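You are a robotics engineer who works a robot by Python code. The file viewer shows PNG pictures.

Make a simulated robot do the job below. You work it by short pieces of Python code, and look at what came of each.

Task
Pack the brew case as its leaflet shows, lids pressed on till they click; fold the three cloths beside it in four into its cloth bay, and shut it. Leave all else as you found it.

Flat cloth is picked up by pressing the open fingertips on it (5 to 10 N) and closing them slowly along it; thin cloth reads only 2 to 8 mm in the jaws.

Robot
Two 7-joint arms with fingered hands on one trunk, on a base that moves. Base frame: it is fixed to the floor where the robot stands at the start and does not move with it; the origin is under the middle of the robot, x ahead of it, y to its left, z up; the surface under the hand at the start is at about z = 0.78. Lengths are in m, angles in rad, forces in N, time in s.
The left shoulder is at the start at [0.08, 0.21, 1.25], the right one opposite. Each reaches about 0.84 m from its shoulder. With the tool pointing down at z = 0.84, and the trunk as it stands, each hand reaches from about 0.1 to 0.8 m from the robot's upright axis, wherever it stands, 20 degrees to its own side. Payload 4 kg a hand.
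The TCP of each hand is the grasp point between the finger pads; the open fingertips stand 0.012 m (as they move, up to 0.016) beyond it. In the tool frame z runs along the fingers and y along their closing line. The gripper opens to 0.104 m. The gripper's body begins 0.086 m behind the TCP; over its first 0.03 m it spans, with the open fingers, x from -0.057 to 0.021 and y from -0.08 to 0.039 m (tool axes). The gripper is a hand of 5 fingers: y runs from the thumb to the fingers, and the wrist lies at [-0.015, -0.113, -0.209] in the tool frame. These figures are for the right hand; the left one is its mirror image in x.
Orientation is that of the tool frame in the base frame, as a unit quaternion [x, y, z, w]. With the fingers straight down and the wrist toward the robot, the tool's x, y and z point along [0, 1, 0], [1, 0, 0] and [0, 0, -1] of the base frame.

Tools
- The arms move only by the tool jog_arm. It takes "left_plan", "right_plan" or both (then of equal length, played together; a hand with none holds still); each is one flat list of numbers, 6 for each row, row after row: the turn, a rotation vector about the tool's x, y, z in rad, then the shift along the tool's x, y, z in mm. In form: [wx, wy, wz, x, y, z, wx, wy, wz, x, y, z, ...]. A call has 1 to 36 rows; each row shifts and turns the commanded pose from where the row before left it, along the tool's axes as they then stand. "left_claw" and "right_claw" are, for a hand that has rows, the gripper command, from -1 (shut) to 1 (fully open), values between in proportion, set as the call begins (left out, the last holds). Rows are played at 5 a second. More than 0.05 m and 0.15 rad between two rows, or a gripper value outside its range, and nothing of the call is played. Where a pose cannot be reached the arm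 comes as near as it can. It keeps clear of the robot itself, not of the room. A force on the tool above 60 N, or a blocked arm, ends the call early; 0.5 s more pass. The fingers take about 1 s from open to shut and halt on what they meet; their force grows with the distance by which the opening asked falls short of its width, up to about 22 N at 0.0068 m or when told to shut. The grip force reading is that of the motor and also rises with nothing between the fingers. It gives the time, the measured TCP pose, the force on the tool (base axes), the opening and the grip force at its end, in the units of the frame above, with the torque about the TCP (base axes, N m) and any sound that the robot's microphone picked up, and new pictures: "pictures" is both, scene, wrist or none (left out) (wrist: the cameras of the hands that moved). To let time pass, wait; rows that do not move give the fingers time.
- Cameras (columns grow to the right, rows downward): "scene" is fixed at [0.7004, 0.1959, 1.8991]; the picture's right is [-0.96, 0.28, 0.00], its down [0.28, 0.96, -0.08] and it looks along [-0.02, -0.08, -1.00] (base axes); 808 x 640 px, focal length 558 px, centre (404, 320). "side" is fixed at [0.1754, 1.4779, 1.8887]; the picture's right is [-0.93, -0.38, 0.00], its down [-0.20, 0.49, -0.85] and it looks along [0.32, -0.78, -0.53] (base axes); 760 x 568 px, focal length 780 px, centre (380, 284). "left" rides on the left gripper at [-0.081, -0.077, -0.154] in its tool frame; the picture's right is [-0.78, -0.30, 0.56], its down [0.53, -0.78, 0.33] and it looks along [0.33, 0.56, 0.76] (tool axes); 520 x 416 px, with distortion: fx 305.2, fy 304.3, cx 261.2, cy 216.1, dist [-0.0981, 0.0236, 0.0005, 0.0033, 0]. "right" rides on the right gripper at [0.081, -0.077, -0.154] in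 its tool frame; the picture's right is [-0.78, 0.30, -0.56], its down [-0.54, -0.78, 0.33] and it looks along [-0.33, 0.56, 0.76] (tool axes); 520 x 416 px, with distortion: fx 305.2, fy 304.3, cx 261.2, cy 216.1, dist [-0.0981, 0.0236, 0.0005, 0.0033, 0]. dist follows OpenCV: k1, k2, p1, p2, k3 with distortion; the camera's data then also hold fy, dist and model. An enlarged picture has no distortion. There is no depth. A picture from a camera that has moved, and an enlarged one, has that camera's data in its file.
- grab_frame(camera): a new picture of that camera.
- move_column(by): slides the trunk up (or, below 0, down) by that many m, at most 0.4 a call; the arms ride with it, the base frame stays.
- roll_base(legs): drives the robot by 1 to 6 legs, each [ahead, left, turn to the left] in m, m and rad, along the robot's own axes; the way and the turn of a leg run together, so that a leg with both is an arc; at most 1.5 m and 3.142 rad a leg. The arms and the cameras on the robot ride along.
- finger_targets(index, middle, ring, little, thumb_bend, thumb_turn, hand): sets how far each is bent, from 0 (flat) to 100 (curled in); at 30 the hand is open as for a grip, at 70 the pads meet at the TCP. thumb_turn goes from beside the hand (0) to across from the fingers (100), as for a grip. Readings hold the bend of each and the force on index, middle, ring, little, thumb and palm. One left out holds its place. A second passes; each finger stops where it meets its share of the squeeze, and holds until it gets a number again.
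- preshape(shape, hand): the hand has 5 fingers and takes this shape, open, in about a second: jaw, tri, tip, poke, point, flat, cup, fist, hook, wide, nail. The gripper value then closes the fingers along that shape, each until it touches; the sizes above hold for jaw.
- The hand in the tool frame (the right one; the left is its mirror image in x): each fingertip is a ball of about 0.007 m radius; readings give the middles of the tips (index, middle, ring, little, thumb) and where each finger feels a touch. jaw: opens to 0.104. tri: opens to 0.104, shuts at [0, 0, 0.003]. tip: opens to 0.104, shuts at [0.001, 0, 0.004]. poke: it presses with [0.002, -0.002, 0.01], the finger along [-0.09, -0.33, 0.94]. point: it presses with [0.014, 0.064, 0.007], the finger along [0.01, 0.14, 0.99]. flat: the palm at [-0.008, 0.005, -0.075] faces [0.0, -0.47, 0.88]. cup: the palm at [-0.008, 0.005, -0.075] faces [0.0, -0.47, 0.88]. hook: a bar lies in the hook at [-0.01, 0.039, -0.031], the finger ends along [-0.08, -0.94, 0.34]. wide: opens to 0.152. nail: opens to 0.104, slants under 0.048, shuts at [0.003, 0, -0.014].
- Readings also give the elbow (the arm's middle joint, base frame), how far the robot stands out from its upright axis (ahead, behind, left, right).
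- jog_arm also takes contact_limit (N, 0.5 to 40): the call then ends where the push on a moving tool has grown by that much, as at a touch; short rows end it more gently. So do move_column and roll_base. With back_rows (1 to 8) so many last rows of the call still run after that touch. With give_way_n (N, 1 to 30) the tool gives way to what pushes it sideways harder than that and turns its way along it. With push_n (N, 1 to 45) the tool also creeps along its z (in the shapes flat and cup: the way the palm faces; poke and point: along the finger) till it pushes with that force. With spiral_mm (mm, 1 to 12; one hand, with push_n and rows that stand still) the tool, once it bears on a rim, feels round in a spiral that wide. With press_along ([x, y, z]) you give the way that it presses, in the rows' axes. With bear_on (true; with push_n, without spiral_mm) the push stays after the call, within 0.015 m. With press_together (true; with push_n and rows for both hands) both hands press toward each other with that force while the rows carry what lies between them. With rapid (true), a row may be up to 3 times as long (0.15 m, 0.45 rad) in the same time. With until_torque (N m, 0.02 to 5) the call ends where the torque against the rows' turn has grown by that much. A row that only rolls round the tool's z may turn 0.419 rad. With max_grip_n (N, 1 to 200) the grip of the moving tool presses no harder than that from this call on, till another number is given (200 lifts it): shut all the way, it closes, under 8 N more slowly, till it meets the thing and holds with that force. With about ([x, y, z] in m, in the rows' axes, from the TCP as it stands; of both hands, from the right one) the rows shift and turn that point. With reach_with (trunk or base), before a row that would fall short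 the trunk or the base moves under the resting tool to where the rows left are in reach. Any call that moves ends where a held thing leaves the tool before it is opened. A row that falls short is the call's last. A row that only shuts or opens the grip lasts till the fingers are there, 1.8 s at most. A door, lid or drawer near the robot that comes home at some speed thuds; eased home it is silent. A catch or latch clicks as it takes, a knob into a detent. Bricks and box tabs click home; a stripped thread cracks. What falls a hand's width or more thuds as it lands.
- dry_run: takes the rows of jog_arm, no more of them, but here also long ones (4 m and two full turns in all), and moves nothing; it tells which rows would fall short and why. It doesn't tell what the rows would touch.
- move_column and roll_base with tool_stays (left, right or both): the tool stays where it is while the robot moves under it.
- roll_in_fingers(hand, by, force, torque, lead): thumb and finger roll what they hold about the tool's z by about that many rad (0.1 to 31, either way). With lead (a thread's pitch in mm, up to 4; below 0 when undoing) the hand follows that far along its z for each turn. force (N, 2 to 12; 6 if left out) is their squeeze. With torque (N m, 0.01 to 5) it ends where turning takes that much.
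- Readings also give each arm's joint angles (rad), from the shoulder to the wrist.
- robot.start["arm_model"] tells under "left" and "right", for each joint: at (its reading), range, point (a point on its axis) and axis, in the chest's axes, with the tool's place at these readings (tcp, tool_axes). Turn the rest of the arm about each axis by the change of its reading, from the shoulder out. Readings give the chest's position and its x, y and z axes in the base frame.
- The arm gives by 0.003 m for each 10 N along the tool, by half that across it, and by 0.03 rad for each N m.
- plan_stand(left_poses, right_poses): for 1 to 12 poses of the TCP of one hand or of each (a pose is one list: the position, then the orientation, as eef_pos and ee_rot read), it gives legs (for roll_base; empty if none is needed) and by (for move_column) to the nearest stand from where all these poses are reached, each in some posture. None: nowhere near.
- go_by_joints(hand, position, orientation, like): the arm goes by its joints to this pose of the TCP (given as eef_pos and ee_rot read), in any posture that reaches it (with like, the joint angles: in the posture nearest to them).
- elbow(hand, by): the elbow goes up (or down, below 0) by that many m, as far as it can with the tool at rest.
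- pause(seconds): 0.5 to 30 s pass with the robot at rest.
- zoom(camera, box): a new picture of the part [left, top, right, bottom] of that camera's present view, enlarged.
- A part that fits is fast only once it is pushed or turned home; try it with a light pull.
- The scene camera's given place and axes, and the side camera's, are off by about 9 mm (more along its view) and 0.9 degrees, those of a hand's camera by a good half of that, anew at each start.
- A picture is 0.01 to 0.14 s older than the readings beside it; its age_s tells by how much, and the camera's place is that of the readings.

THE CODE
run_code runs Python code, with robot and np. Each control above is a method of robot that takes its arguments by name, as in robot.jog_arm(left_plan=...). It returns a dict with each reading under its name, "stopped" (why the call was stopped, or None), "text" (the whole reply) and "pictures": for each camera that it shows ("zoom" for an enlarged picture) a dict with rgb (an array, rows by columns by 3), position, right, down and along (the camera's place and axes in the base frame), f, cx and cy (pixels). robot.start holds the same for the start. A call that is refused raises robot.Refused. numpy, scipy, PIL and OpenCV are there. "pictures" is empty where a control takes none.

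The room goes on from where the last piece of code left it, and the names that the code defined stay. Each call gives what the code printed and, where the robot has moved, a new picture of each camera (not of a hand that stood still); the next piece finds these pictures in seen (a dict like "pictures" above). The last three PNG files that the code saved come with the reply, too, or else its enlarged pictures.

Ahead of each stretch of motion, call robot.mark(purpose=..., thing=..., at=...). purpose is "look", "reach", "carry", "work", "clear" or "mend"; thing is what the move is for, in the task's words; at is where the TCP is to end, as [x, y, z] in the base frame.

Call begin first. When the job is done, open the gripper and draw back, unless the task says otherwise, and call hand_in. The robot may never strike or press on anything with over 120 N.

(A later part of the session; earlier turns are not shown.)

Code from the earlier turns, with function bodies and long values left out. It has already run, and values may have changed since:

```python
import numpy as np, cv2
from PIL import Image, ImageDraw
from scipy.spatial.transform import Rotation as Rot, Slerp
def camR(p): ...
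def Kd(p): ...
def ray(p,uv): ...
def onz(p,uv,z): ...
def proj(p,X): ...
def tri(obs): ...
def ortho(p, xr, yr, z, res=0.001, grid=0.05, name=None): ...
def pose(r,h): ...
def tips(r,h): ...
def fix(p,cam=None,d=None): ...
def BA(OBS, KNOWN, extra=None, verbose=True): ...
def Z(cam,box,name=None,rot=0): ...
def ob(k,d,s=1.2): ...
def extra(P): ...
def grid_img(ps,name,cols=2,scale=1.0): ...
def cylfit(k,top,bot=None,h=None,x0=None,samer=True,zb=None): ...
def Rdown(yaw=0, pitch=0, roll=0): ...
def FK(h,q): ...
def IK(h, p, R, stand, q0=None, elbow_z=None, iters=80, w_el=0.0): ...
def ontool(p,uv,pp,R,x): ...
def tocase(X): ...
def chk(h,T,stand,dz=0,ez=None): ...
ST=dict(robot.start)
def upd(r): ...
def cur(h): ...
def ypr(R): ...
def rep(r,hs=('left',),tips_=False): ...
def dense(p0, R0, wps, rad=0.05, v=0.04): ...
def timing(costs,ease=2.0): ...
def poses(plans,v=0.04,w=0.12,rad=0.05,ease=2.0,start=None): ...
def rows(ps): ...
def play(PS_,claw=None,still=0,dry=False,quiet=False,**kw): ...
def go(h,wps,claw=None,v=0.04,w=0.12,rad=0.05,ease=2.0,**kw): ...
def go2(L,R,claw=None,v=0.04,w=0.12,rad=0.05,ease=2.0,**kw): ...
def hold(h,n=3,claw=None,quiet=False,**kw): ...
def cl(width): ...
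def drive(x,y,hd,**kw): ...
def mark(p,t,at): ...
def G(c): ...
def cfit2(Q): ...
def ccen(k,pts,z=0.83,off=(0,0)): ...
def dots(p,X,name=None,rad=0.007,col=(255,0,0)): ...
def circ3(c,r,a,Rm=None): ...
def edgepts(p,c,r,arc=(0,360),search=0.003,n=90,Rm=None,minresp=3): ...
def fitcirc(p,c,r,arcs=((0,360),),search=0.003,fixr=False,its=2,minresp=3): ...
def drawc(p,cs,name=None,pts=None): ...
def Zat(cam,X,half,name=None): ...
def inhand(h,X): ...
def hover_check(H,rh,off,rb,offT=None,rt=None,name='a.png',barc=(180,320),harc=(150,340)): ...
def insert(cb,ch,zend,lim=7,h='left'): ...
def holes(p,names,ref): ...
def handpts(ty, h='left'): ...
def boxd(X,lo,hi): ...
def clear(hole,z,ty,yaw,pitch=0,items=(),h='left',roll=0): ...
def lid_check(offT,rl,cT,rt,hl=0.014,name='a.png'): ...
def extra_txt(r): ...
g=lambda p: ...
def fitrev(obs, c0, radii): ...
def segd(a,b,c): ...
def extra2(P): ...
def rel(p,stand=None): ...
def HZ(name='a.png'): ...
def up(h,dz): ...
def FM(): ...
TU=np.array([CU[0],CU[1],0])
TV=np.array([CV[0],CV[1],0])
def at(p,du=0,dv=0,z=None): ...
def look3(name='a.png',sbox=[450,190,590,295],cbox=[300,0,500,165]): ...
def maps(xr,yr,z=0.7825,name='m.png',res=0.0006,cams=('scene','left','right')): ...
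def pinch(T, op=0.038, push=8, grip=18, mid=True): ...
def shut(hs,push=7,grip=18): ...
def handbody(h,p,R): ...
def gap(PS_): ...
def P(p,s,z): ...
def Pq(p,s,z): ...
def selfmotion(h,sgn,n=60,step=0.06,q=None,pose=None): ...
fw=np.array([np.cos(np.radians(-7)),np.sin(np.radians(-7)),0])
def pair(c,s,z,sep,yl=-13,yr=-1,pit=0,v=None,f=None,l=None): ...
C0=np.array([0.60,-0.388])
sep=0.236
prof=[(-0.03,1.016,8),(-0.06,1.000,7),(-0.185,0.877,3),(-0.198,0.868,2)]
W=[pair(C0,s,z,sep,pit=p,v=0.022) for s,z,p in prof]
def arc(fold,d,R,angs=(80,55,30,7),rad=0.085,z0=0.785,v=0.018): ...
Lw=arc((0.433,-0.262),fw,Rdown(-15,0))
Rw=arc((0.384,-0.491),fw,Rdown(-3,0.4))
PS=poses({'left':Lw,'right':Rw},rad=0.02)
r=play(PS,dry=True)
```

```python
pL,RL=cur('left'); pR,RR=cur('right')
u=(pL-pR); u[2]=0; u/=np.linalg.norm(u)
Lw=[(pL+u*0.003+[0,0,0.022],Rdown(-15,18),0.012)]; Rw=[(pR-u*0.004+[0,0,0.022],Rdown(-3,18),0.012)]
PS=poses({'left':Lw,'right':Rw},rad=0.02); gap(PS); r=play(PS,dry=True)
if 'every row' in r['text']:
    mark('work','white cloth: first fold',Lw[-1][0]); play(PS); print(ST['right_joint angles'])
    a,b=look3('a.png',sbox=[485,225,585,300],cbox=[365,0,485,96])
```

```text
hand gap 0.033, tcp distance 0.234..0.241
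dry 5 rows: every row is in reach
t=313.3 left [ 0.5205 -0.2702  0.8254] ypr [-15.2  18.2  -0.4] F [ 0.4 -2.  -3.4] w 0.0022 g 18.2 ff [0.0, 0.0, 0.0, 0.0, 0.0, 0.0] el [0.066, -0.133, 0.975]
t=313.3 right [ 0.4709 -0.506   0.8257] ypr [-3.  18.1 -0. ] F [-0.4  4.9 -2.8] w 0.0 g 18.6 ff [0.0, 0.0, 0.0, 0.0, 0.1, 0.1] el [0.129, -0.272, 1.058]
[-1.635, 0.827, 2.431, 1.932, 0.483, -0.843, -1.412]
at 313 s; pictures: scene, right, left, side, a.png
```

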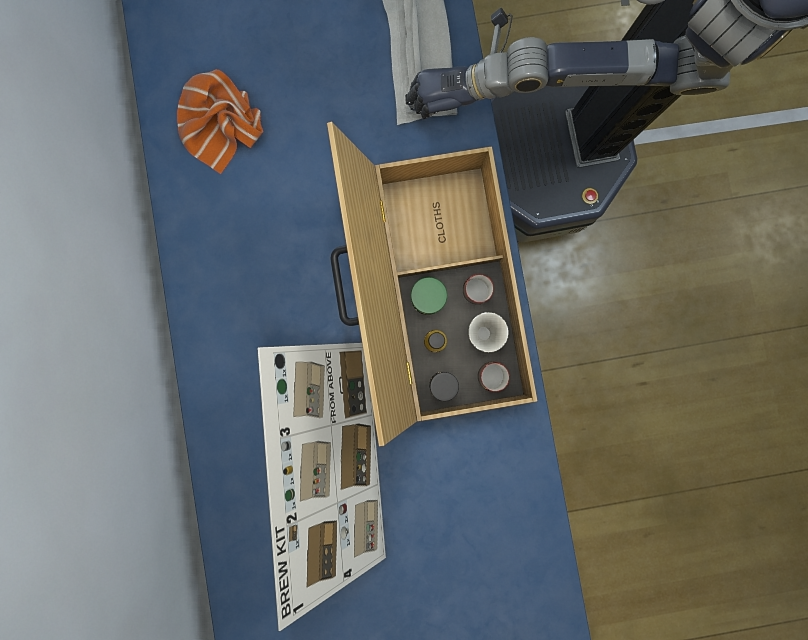

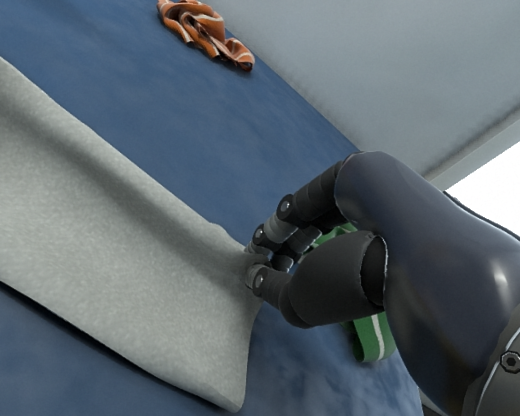

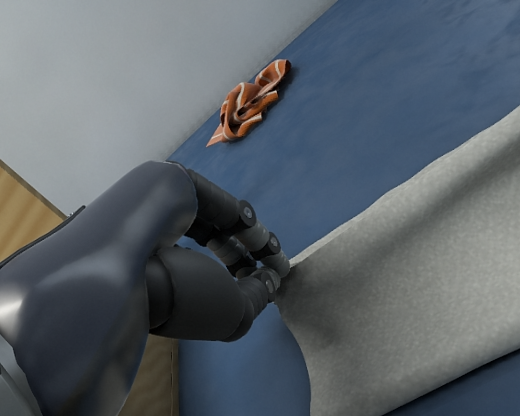

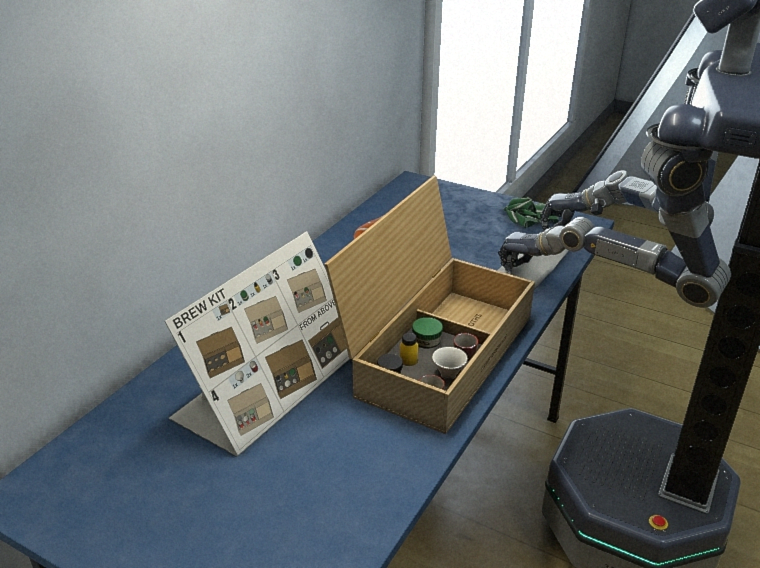

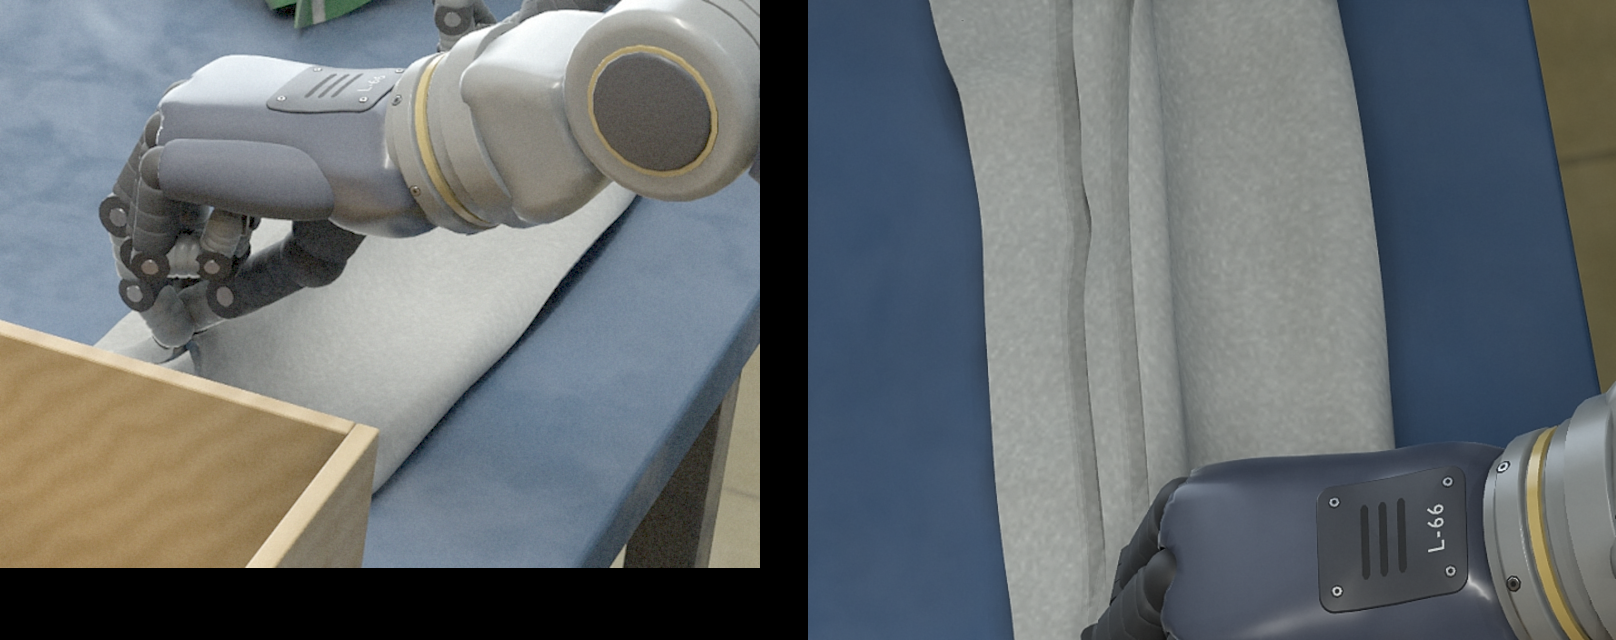

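```python
pL,RL=cur('left'); pR,RR=cur('right')
mark('work','white cloth: first fold',pL+[0,0,-0.023])
go2([(pL-fw*0.003+[0,0,-0.022],Rdown(-15,8),0.012)],[(pR-fw*0.003+[0,0,-0.022],Rdown(-3,8),0.012)],quiet=True)
pL,RL=cur('left'); pR,RR=cur('right')
mark('clear','white cloth',pL+fw*0.02+[0,0,0.07])
go2([(pL+fw*0.02+[0,0,0.001],Rdown(-15,2),0.007)],[(pR+fw*0.02+[0,0,0.001],Rdown(-3,2),0.007)],claw=dict(left=cl(0.038),right=cl(0.038)),max_grip_n=200,ease=0.5,quiet=True)
pL,RL=cur('left'); pR,RR=cur('right')
go2([(pL+[0,0,0.03],None,0.02),(pL+[-0.01,0,0.08],Rdown(-20,0))],[(pR+[0,0,0.03],None,0.02),(pR+[0,-0.03,0.10],Rdown(0,2))])
maps((0.34,0.68),(-0.60,-0.18),res=0.0008,z=0.785)
```

```text
t=317.8 left [ 0.5275 -0.2709  0.8839] ypr [-20.    0.1  -0.1] F [-2.2 -1.6 -3.7] w 0.0374 g 0.0 ff [0.0, 0.0, 0.1, 0.0, 0.0, 0.0] el [0.228, -0.034, 0.957]
t=317.8 right [ 0.4869 -0.5381  0.9049] ypr [-0.2  1.9 -0.2] F [-1.4  0.1 -2.5] w 0.0376 g 0.1 ff [0.1, 0.0, 0.0, 0.1, 0.0, 0.0] el [0.244, -0.278, 1.085]
at 318 s; pictures: scene, right, left, side, m.png
```

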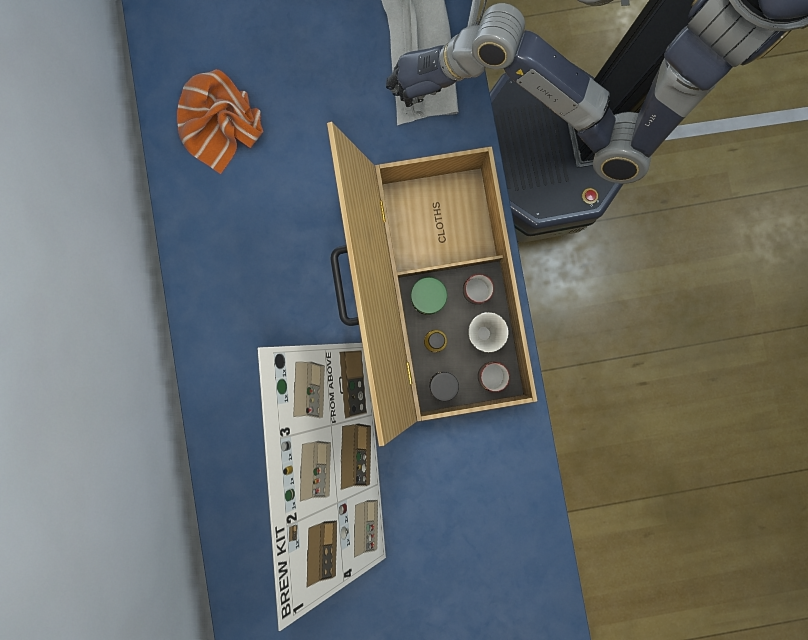

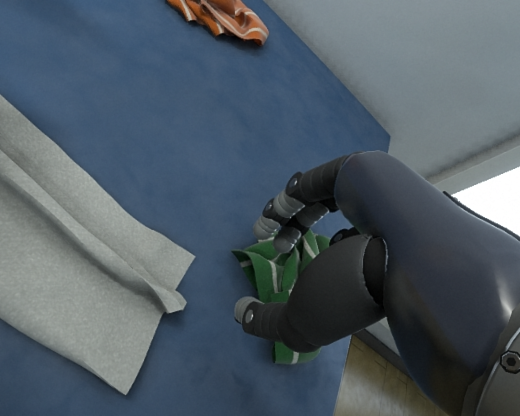

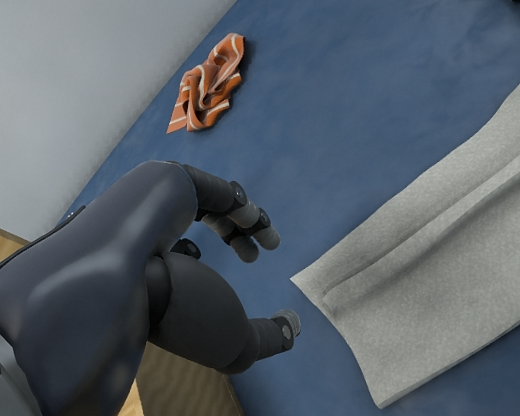

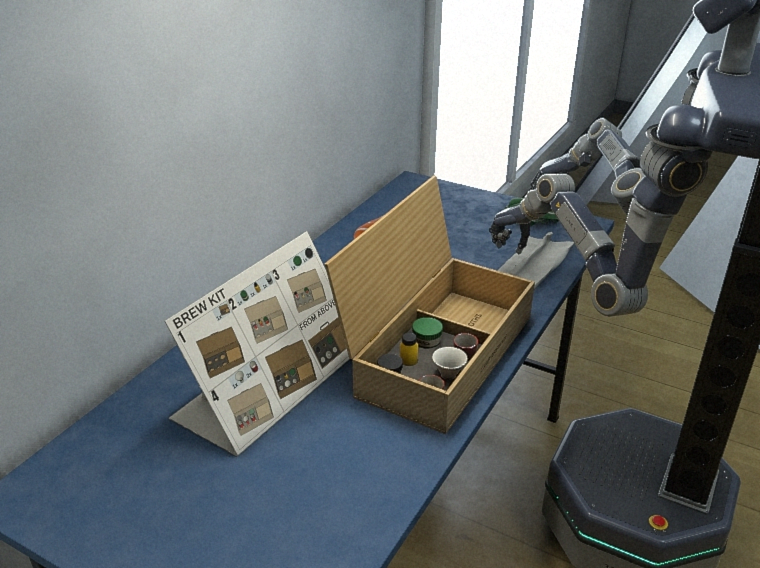

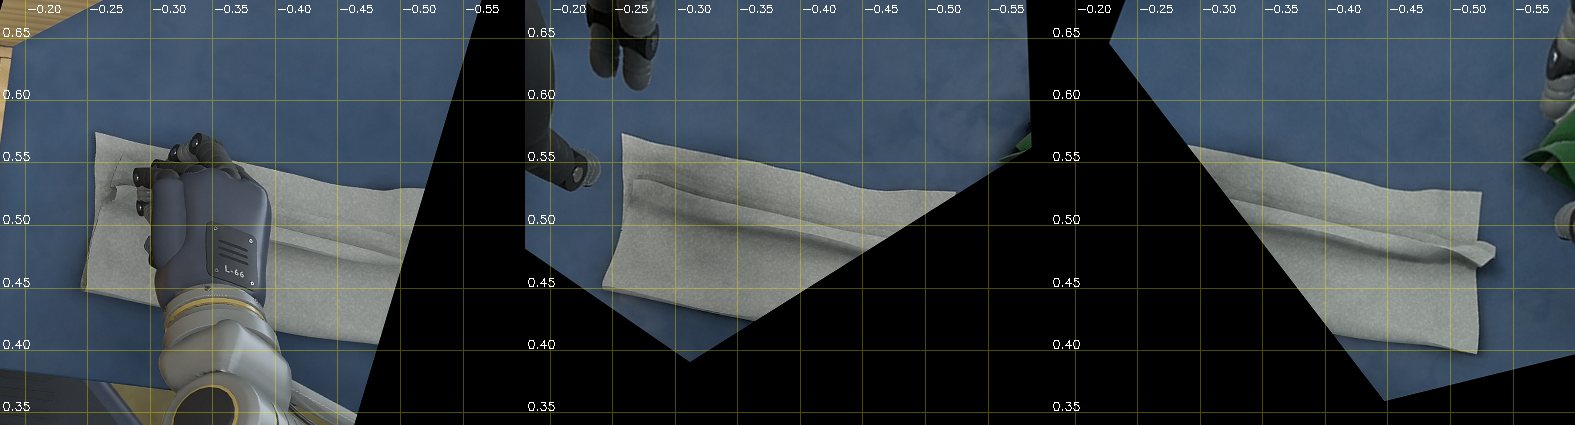

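```python
a=Z('left',[270,180,450,324]); b=Z('right',[70,210,230,338]); grid_img([a,b],'a.png',scale=1.5)
c,d=look3('b.png',sbox=[495,222,580,286],cbox=[370,20,480,130])
```

```text
at 318 s; pictures: a.png, b.png
```

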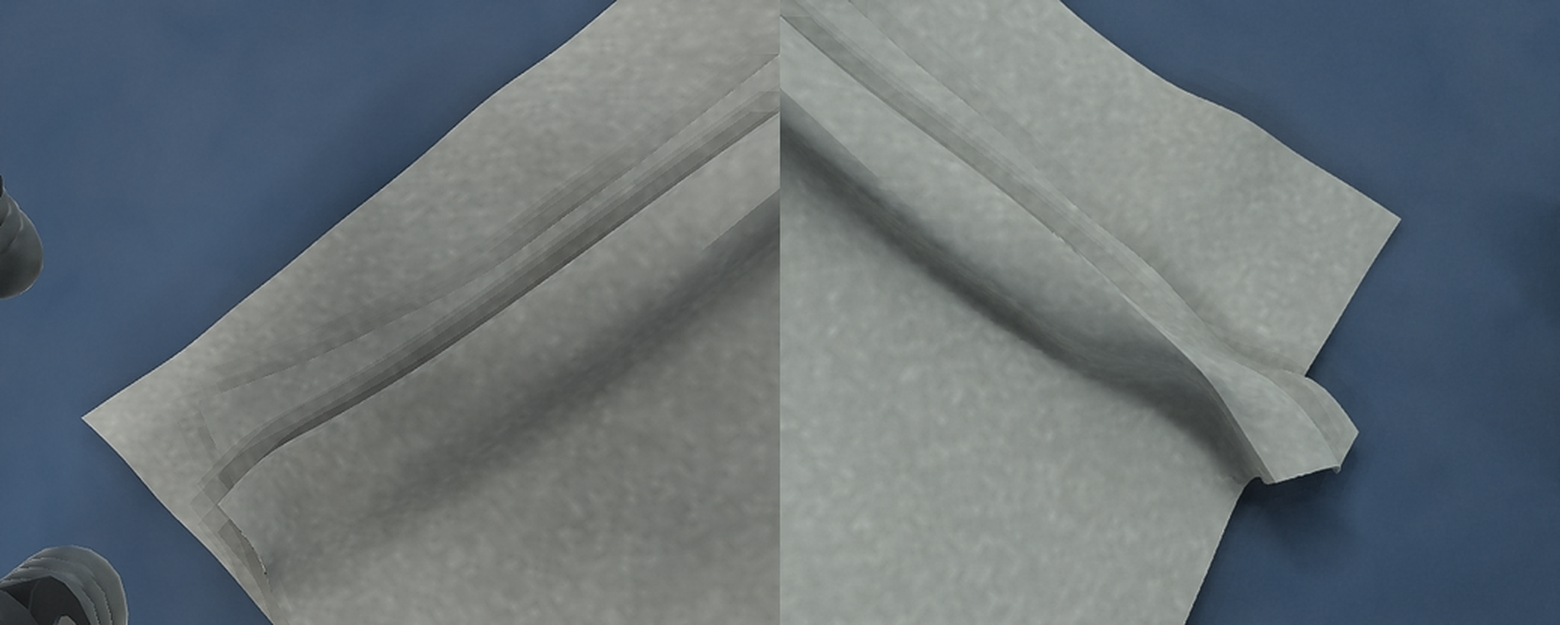

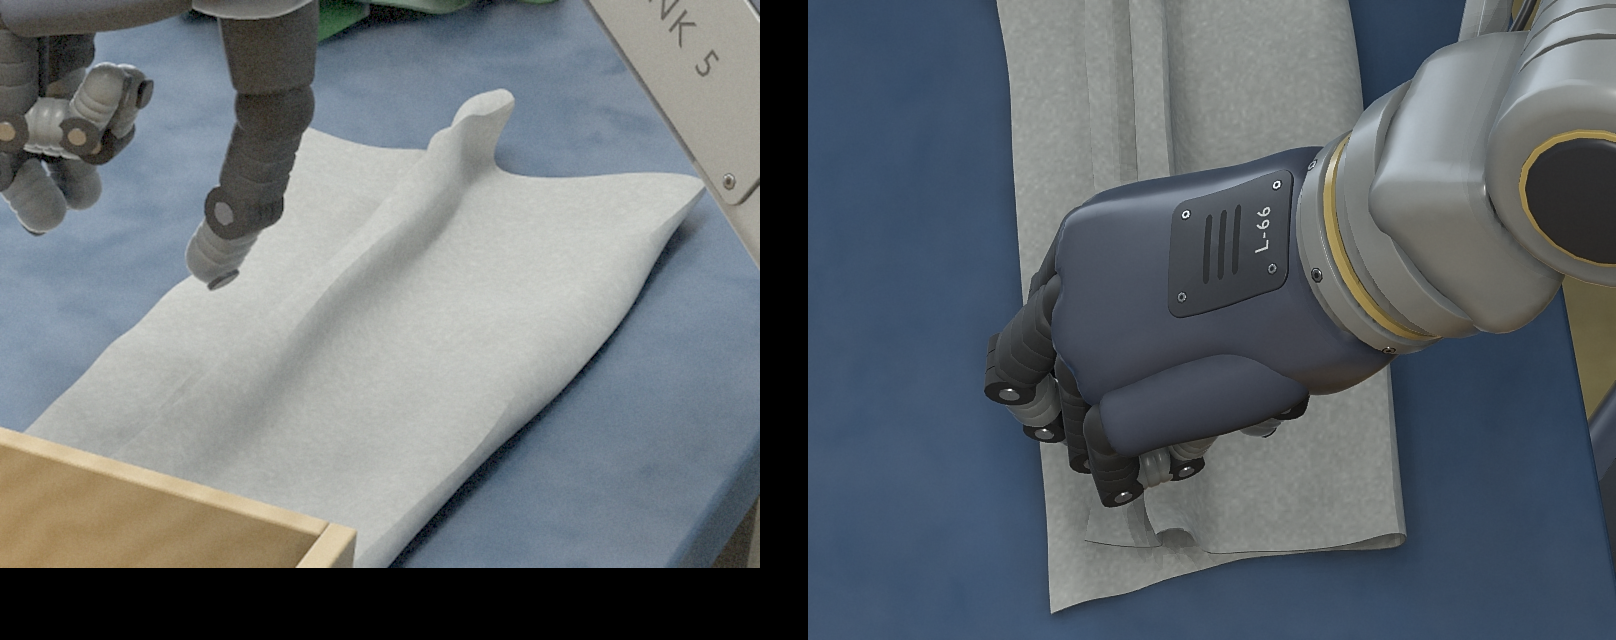

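```python
def stand(): return (*ST['robot x, y, heading'],1.25)
def FKb(h,q,st=None):
    st=st or stand(); Rb=Rot.from_euler('z',st[2]).as_matrix(); o=np.array([st[0],st[1],st[3]])
    t,Rt,pts,axs=FK(h,q); return Rb@t+o,Rot.from_matrix(Rb@Rt),pts@Rb.T+o
qr=np.array(ST['right_joint angles']); print(qr)
pt=np.array([0.55,-0.66,0.97]); Rt_=Rdown(0,0)
s=IK('right',pt,Rt_,stand(),[0.3,0.8,-0.7,1.5,0.4,-1.2,0.2]); print(s)
for t in np.linspace(0,1,9):
    p,R,pts=FKb('right',qr+(s['q']-qr)*t); print(p.round(3),ypr(R),'el',pts[3].round(3))
o=selfmotion('right',-1,n=120)
for s_ in o[::8]+[o[-1]]: print(s_['q'].round(2),s_['el'].round(3))
```

```text
[-1.141  0.972  1.874  2.056 -0.291 -1.318 -1.171]
{'q': array([ 0.8642,  0.5817, -0.6276,  1.7354,  0.5169, -1.5503, -0.1529]), 'err': np.float64(1.7933475260690707e-08), 'rerr': np.float64(4.2016477761735803e-08), 'sh': array([ 0.1289, -0.5073,  1.2501]), 'el': array([ 0.205 , -0.639 ,  0.9907]), 'wr': array([ 0.4366, -0.675 ,  1.1792])}
[ 0.484 -0.542  0.908] [-0.   2.2 -0.1] el [ 0.242 -0.282  1.086]
[ 0.554 -0.595  0.99 ] [-5.1 15.9 -0.7] el [ 0.285 -0.325  1.07 ]
[ 0.593 -0.637  1.068] [-6.4 26.1 -2.6] el [ 0.315 -0.377  1.053]
[ 0.612 -0.662  1.126] [-4.3 32.  -5.9] el [ 0.329 -0.433  1.039]
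[ 0.621 -0.672  1.152] [-0.6 33.  -9.5] el [ 0.328 -0.49   1.025]
[ 0.622 -0.673  1.144] [  2.4  29.3 -11.3] el [ 0.312 -0.542  1.014]
[ 0.614 -0.672  1.105] [  3.3  21.8 -10.1] el [ 0.284 -0.586  1.005]
[ 0.591 -0.669  1.043] [ 2.2 11.8 -6.1] el [ 0.247 -0.619  0.997]
[ 0.55 -0.66  0.97] [-0.  0. -0.] el [ 0.205 -0.639  0.991]
[-1.15  0.98  1.87  2.04 -0.31 -1.3  -1.16] [ 0.24  -0.28   1.088]
[-1.25  0.68  1.75  2.04 -0.19 -1.37 -0.85] [ 0.191 -0.326  1.019]
[-1.32  0.37  1.62  2.04 -0.05 -1.41 -0.54] [ 0.15  -0.397  0.971]
[-1.25  0.11  1.39  2.04  0.06 -1.41 -0.27] [ 0.124 -0.472  0.951]
[-0.94  0.04  1.04  2.04  0.1  -1.4  -0.2 ] [ 0.119 -0.493  0.95 ]
[-0.61  0.03  0.7   2.04  0.1  -1.4  -0.18] [ 0.118 -0.499  0.95 ]
[-0.28  0.02  0.36  2.04  0.11 -1.4  -0.17] [ 0.117 -0.502  0.95 ]
[ 0.06  0.02  0.01  2.04  0.11 -1.4  -0.17] [ 0.117 -0.505  0.95 ]
[ 0.4   0.02 -0.33  2.04  0.12 -1.4  -0.16] [ 0.116 -0.507  0.95 ]
[ 0.73  0.03 -0.67  2.04  0.12 -1.4  -0.15] [ 0.116 -0.51   0.95 ]
[ 1.07  0.04 -1.01  2.04  0.13 -1.39 -0.13] [ 0.115 -0.516  0.95 ]
[ 1.38  0.1  -1.36  2.04  0.15 -1.39 -0.07] [ 0.112 -0.534  0.951]
[ 1.48  0.35 -1.61  2.04  0.25 -1.34  0.18] [ 0.108 -0.609  0.968]
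[ 1.41  0.65 -1.74  2.04  0.36 -1.24  0.48] [ 0.119 -0.693  1.014]
[ 1.31  0.95 -1.86  2.04  0.43 -1.12  0.79] [ 0.147 -0.755  1.081]
[ 1.21  1.2  -1.98  2.04  0.46 -1.01  1.07] [ 0.182 -0.786  1.15 ]
at 318 s; pictures: none, as the robot has not moved
```

```python
pt=np.array([0.55,-0.67,0.99]); Rt_=Rdown(0,0)
s=IK('right',pt,Rt_,stand(),[0.5,0.7,-0.5,1.7,0.4,-1.5,0.0]); print(s['q'],s['el'])
mark('reach','green cloth',pt)
try:
    r=upd(robot.go_by_joints(hand='right',position=pt.tolist(),orientation=Rt_.as_quat().tolist(),like=s['q'].tolist())); rep(r,('right',)); print(ST['right_joint angles'])
except robot.Refused as e: print('refused',e)
Rl=Rdown(-100,0)
W=[([0.49,-0.35,0.885],Rdown(-75,0),0.03),([0.474,-0.385,0.835],Rl,0.03),([0.474,-0.385,0.80],Rl,0.015)]
W2=W+[([0.474,-0.385,0.95],Rl),([0.50,-0.25,1.06],Rdown(-97,0)),([0.55,-0.10,1.06],None),([0.55,-0.10,0.93],None),([0.56,0.0,0.83],None)]
r=go('left',W2,dry=True)
```

```text
[ 0.749   0.6029 -0.4419  1.7295  0.486  -1.636  -0.2154] [ 0.2246 -0.6303  0.993 ]
t=322.8 right [ 0.5501 -0.6702  0.9905] ypr [ 0.  -0.   0.2] F [ 0.3 -1.3 -0.9] w 0.0376 g 0.1 ff [0.1, 0.0, 0.0, 0.0, 0.1, 0.0] el [0.226, -0.624, 0.992]
[0.74, 0.595, -0.407, 1.74, 0.485, -1.649, -0.237]
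dry 34 rows: every row is in reach
at 323 s; pictures: scene, right, side
```

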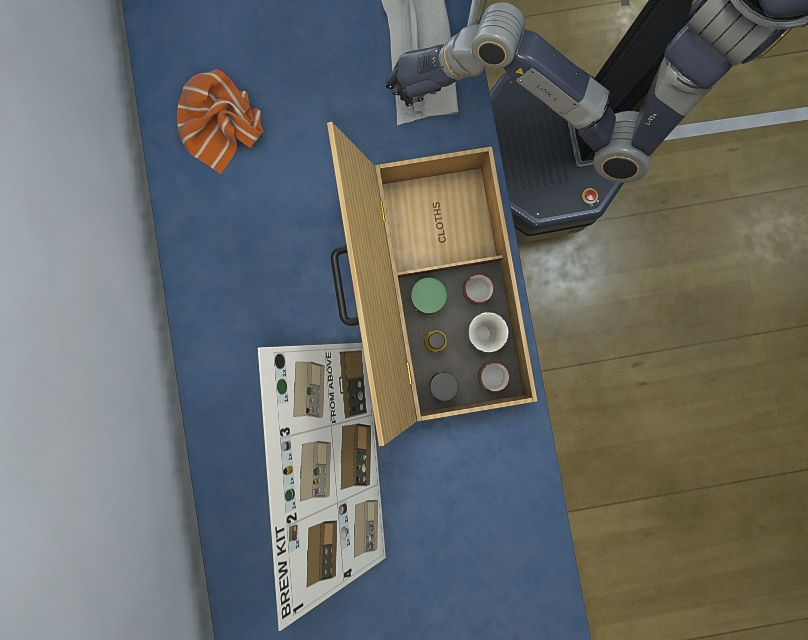

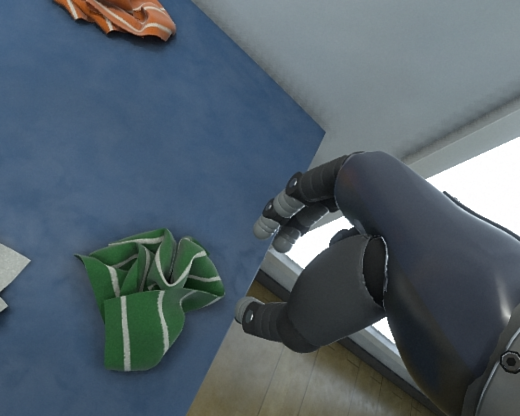

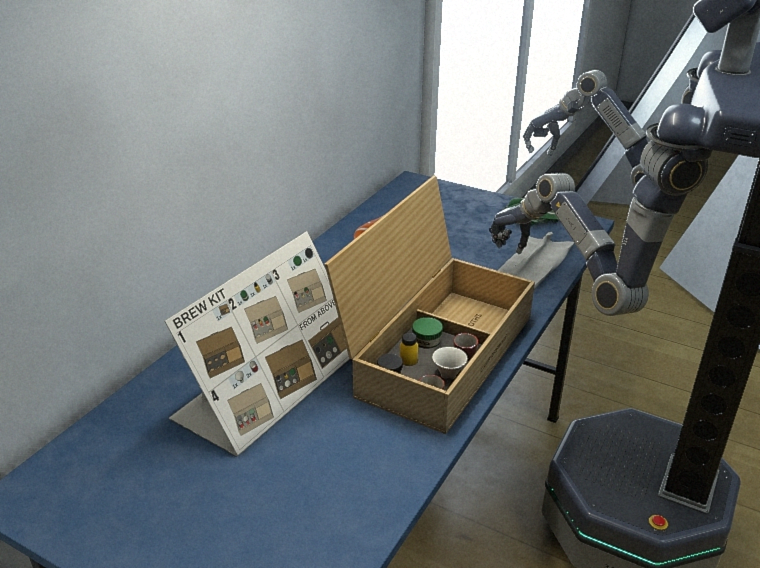

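```python
Rl=Rdown(-100,0)
mark('reach','white cloth: middle of the strip',[0.474,-0.384,0.796])
go('left',[([0.49,-0.35,0.885],Rdown(-75,0),0.03),([0.474,-0.384,0.835],Rl,0.03,0.02),([0.474,-0.384,0.801],Rl,0.015)],w=0.14)
r=hold('left',6,push_n=8.5)
r=hold('left',3,claw=cl(0.018),push_n=8.5,quiet=True)
r=hold('left',3,claw=-1,push_n=6,max_grip_n=18)
a=Z('left',[150,150,450,390]); b=Z('scene',[365,0,515,120]); grid_img([a,b],'a.png')
```

```text
t=326.8 left [ 0.4746 -0.3835  0.8009] ypr [-99.8  -0.4   0.1] F [-2.5 -0.4  0.3] w 0.0374 g 0.0 ff [0.0, 0.0, 0.0, 0.1, 0.0, 0.1] el [0.336, -0.026, 1.001]
  * left_mean force [-1.34, 0.76, 4.01]
  * right_mean force [0.24, 0.15, -1.63]
t=328.2 left [ 0.4749 -0.3838  0.792 ] ypr [-99.8   0.1   0. ] F [-1.9  1.4  9.1] w 0.0385 g 0.1 ff [0.1, 0.1, 0.1, 0.1, 0.1, 0.1] el [0.334, -0.028, 1.0]
  * left_mean force [-0.33, -0.98, 6.46]
  * right_mean force [-0.51, 0.14, -0.75]
t=330.6 left [ 0.4748 -0.3844  0.7909] ypr [-99.8   0.1   0. ] F [0.2 0.  5.5] w 0.011 g 18.3 ff [0.0, 0.1, 0.1, 0.1, 0.0, 0.0] el [0.334, -0.028, 0.999]
at 331 s; pictures: scene, left, side, a.png
```

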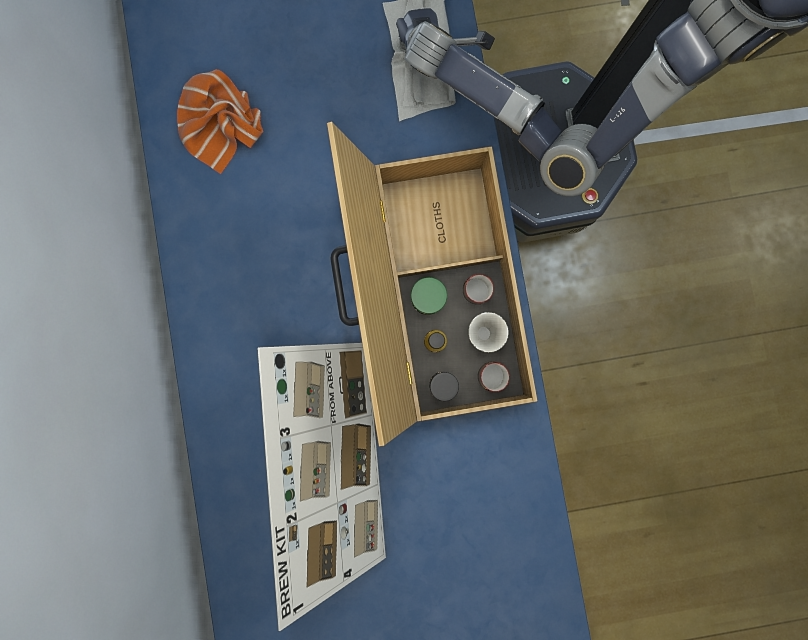

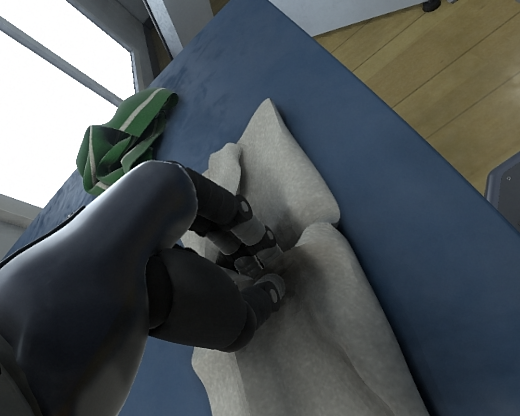

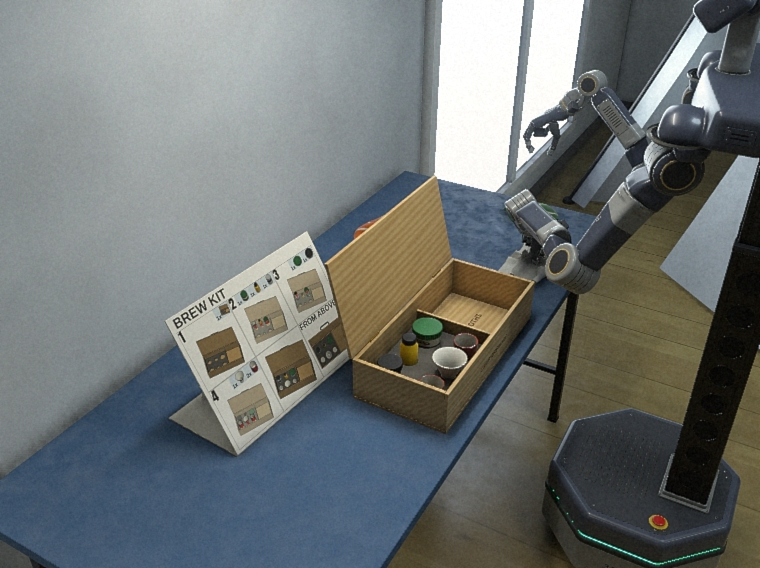

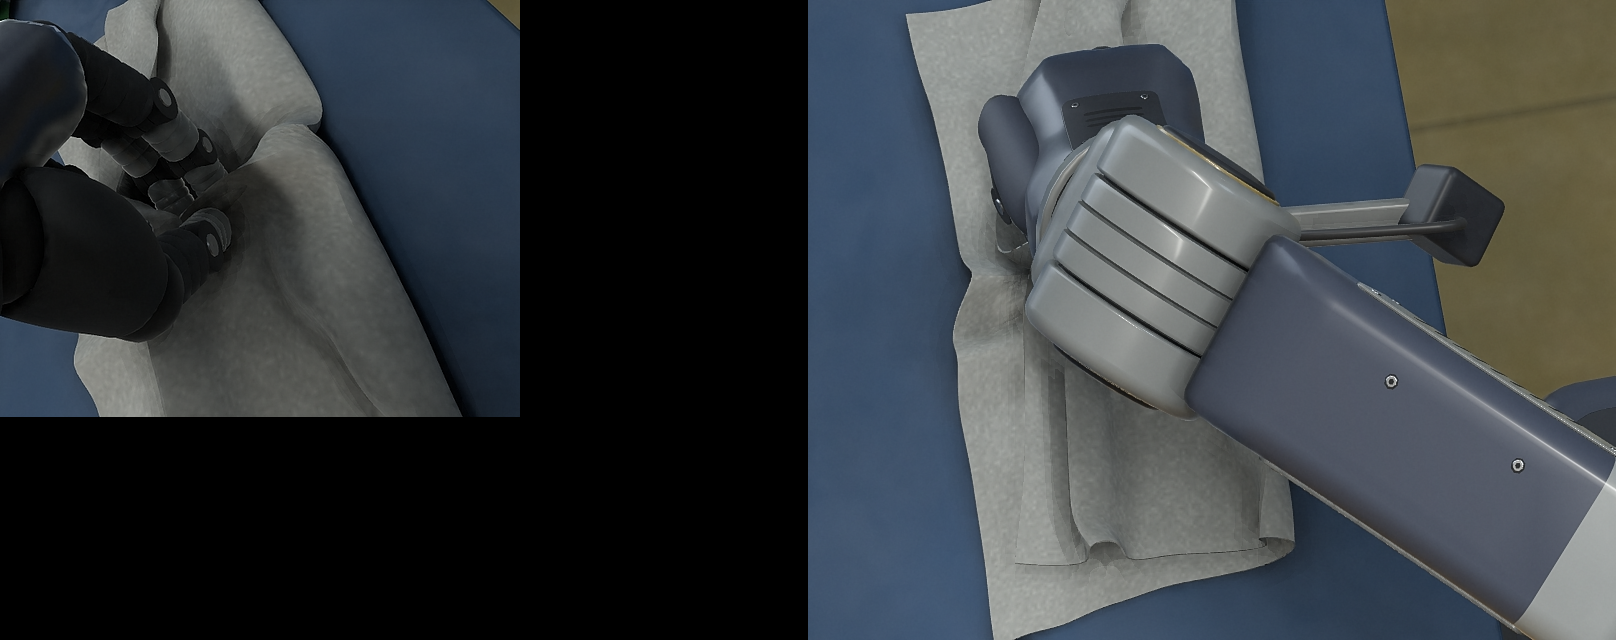

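```python
p,R=cur('left')
mark('work','white cloth: second fold',p+[0,0,0.19])
go('left',[(p+[0,0,0.06],R,0.015),(p+[0.005,0.02,0.20],R,0.03)])
a,b=look3('a.png',sbox=[470,160,600,280],cbox=[365,0,515,120])
c=Z('left',[130,150,460,414],'b.png')
```

```text
t=333.2 left [ 0.4788 -0.3639  0.9871] ypr [-99.8   0.1   0. ] F [-1.3 -0.8 -3.7] w 0.0075 g 18.2 ff [0.0, 0.0, 0.0, 0.0, 0.0, 0.1] el [0.396, -0.014, 1.055]
   off target left [-1.   0.5 -3.8]
at 334 s; pictures: scene, left, side, a.png, b.png
```

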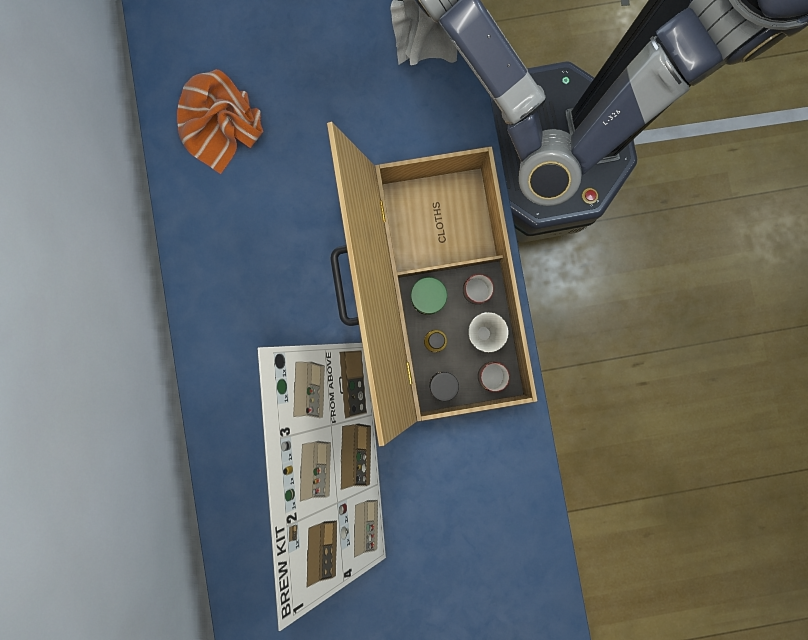

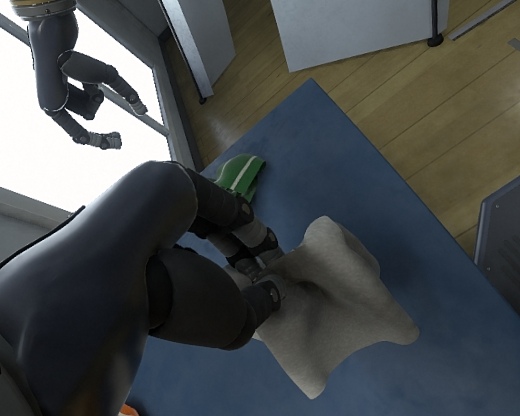

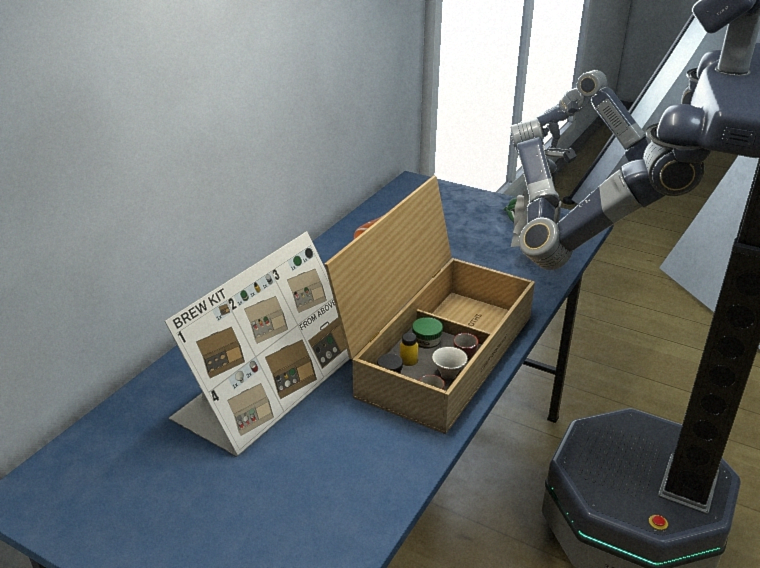

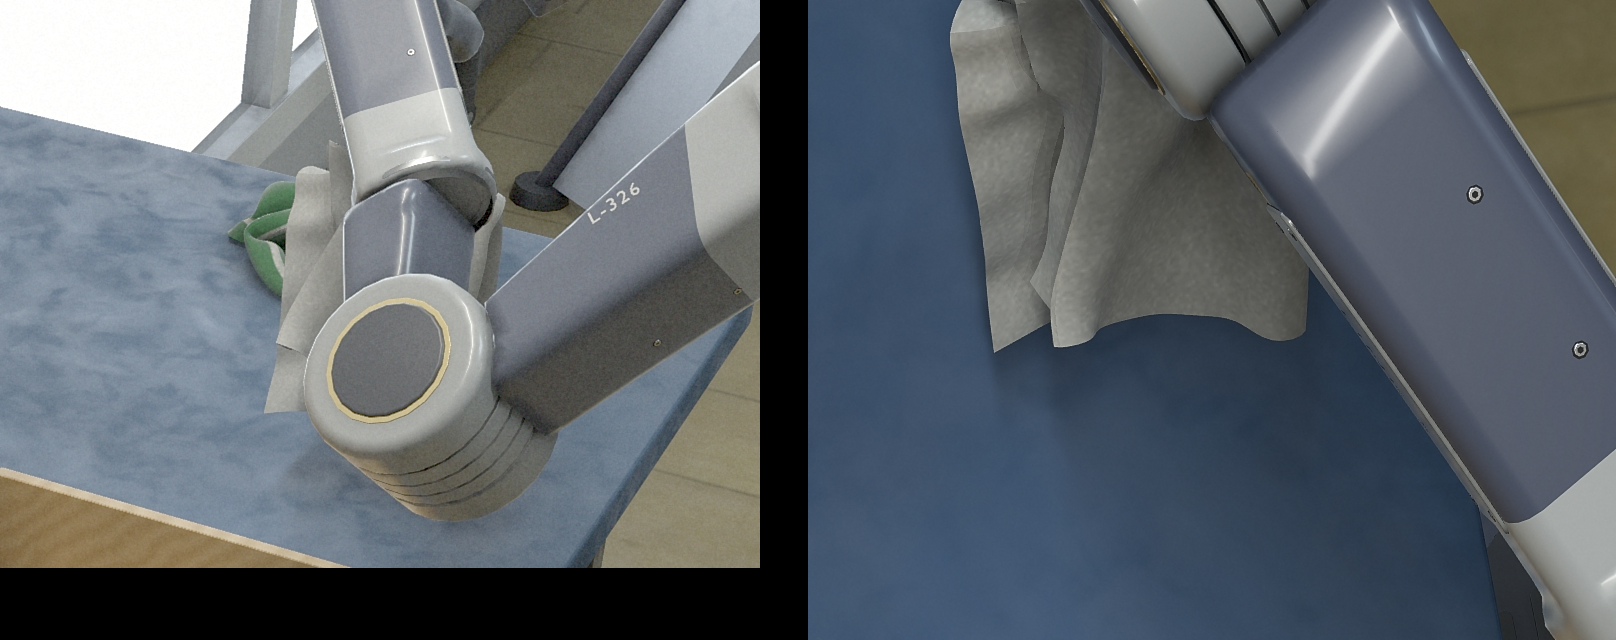

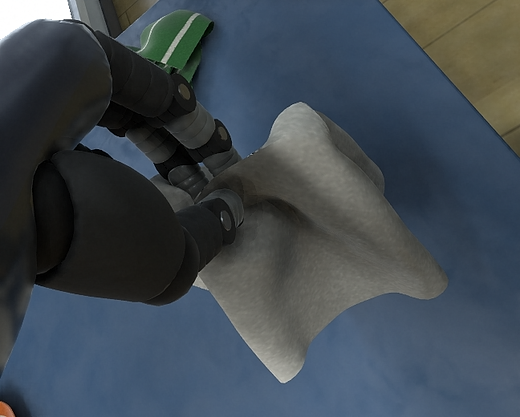

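```python
print('pleat corner',tri([(fix(b),(247,346)),(fix(c),(283,382))]))
print('fold corner',tri([(fix(b),(487,340)),(fix(c),(442,292))]))
print('lower corner',tri([(fix(b),(185,352)),(fix(a),(265,412))]))
for z in (0.84,0.86,0.88,0.9): print(z,onz(fix(c),(383,185),z))
for z in (0.96,0.98): print(z,onz(fix(c),(302,103),z),onz(fix(b),(145,20),z))
d=G('right'); Image.fromarray(d['rgb']).save('a.png'); print(proj(fix(d),[0.48,-0.38,0.87]))
```

```text
pleat corner (array([ 0.5316, -0.3095,  0.9031]), [0.9196295205334144, 0.6664816643152794])
fold corner (array([ 0.4454, -0.3049,  0.8715]), [5.485624839320988, 4.494469484970905])
lower corner (array([ 0.5425, -0.347 ,  0.8393]), [2.767274580793416, 1.7318211777456072])
0.84 [ 0.4373 -0.3748  0.84  ]
0.86 [ 0.4358 -0.3685  0.86  ]
0.88 [ 0.4344 -0.3622  0.88  ]
0.9 [ 0.433  -0.3559  0.9   ]
0.96 [ 0.4327 -0.3875  0.96  ] [ 0.5414 -0.3957  0.96  ]
0.98 [ 0.4308 -0.3755  0.98  ] [ 0.5448 -0.3831  0.98  ]
[-405.3547  160.2981]
at 336 s; pictures: a.png
```

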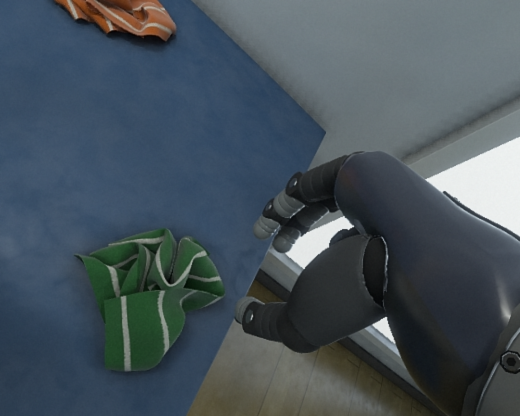

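```python
O_=np.array([0.431,-0.129,0.])
def cs(u,v,z): q=O_+np.array([TU[0],TU[1],0])*u+np.array([TV[0],TV[1],0])*v; q[2]=z; return q
sc=G('scene'); print([proj(fix(sc),cs(u,v,0.884)).round(1) for u,v in [(0,0),(0.2195,0),(0,0.477),(0.2195,0.477)]])
Rb_=Rdown(-97,0)
W=[(cs(0.10,-0.11,0.985),Rb_,0.03),(cs(0.10,-0.01,0.962),Rb_,0.022),(cs(0.10,0.06,0.925),Rb_,0.018),(cs(0.10,0.115,0.88),Rb_,0.015),(cs(0.10,0.143,0.84),Rb_,0.012)]
r=go('left',W,dry=True)
if 'every row' in r['text']:
    mark('carry','white cloth into the cloth bay',W[-1][0]); go('left',W)
    a,b=look3('a.png',sbox=[425,235,545,335],cbox=[365,140,525,280])
```

```text
[array([490.6, 145.6]), array([373.9, 165.2]), array([537.8, 400.8]), array([417.9, 421.6])]
dry 24 rows: every row is in reach
t=341.6 left [0.5489 0.0007 0.8411] ypr [-97.3  -0.2  -0. ] F [-3.4  1.4 -0.9] w 0.0075 g 18.2 ff [0.1, 0.0, 0.1, 0.1, 0.1, 0.0] el [0.276, 0.099, 1.034]
   off target left [1.1 0.1 1.1]
at 342 s; pictures: scene, left, side, a.png
```

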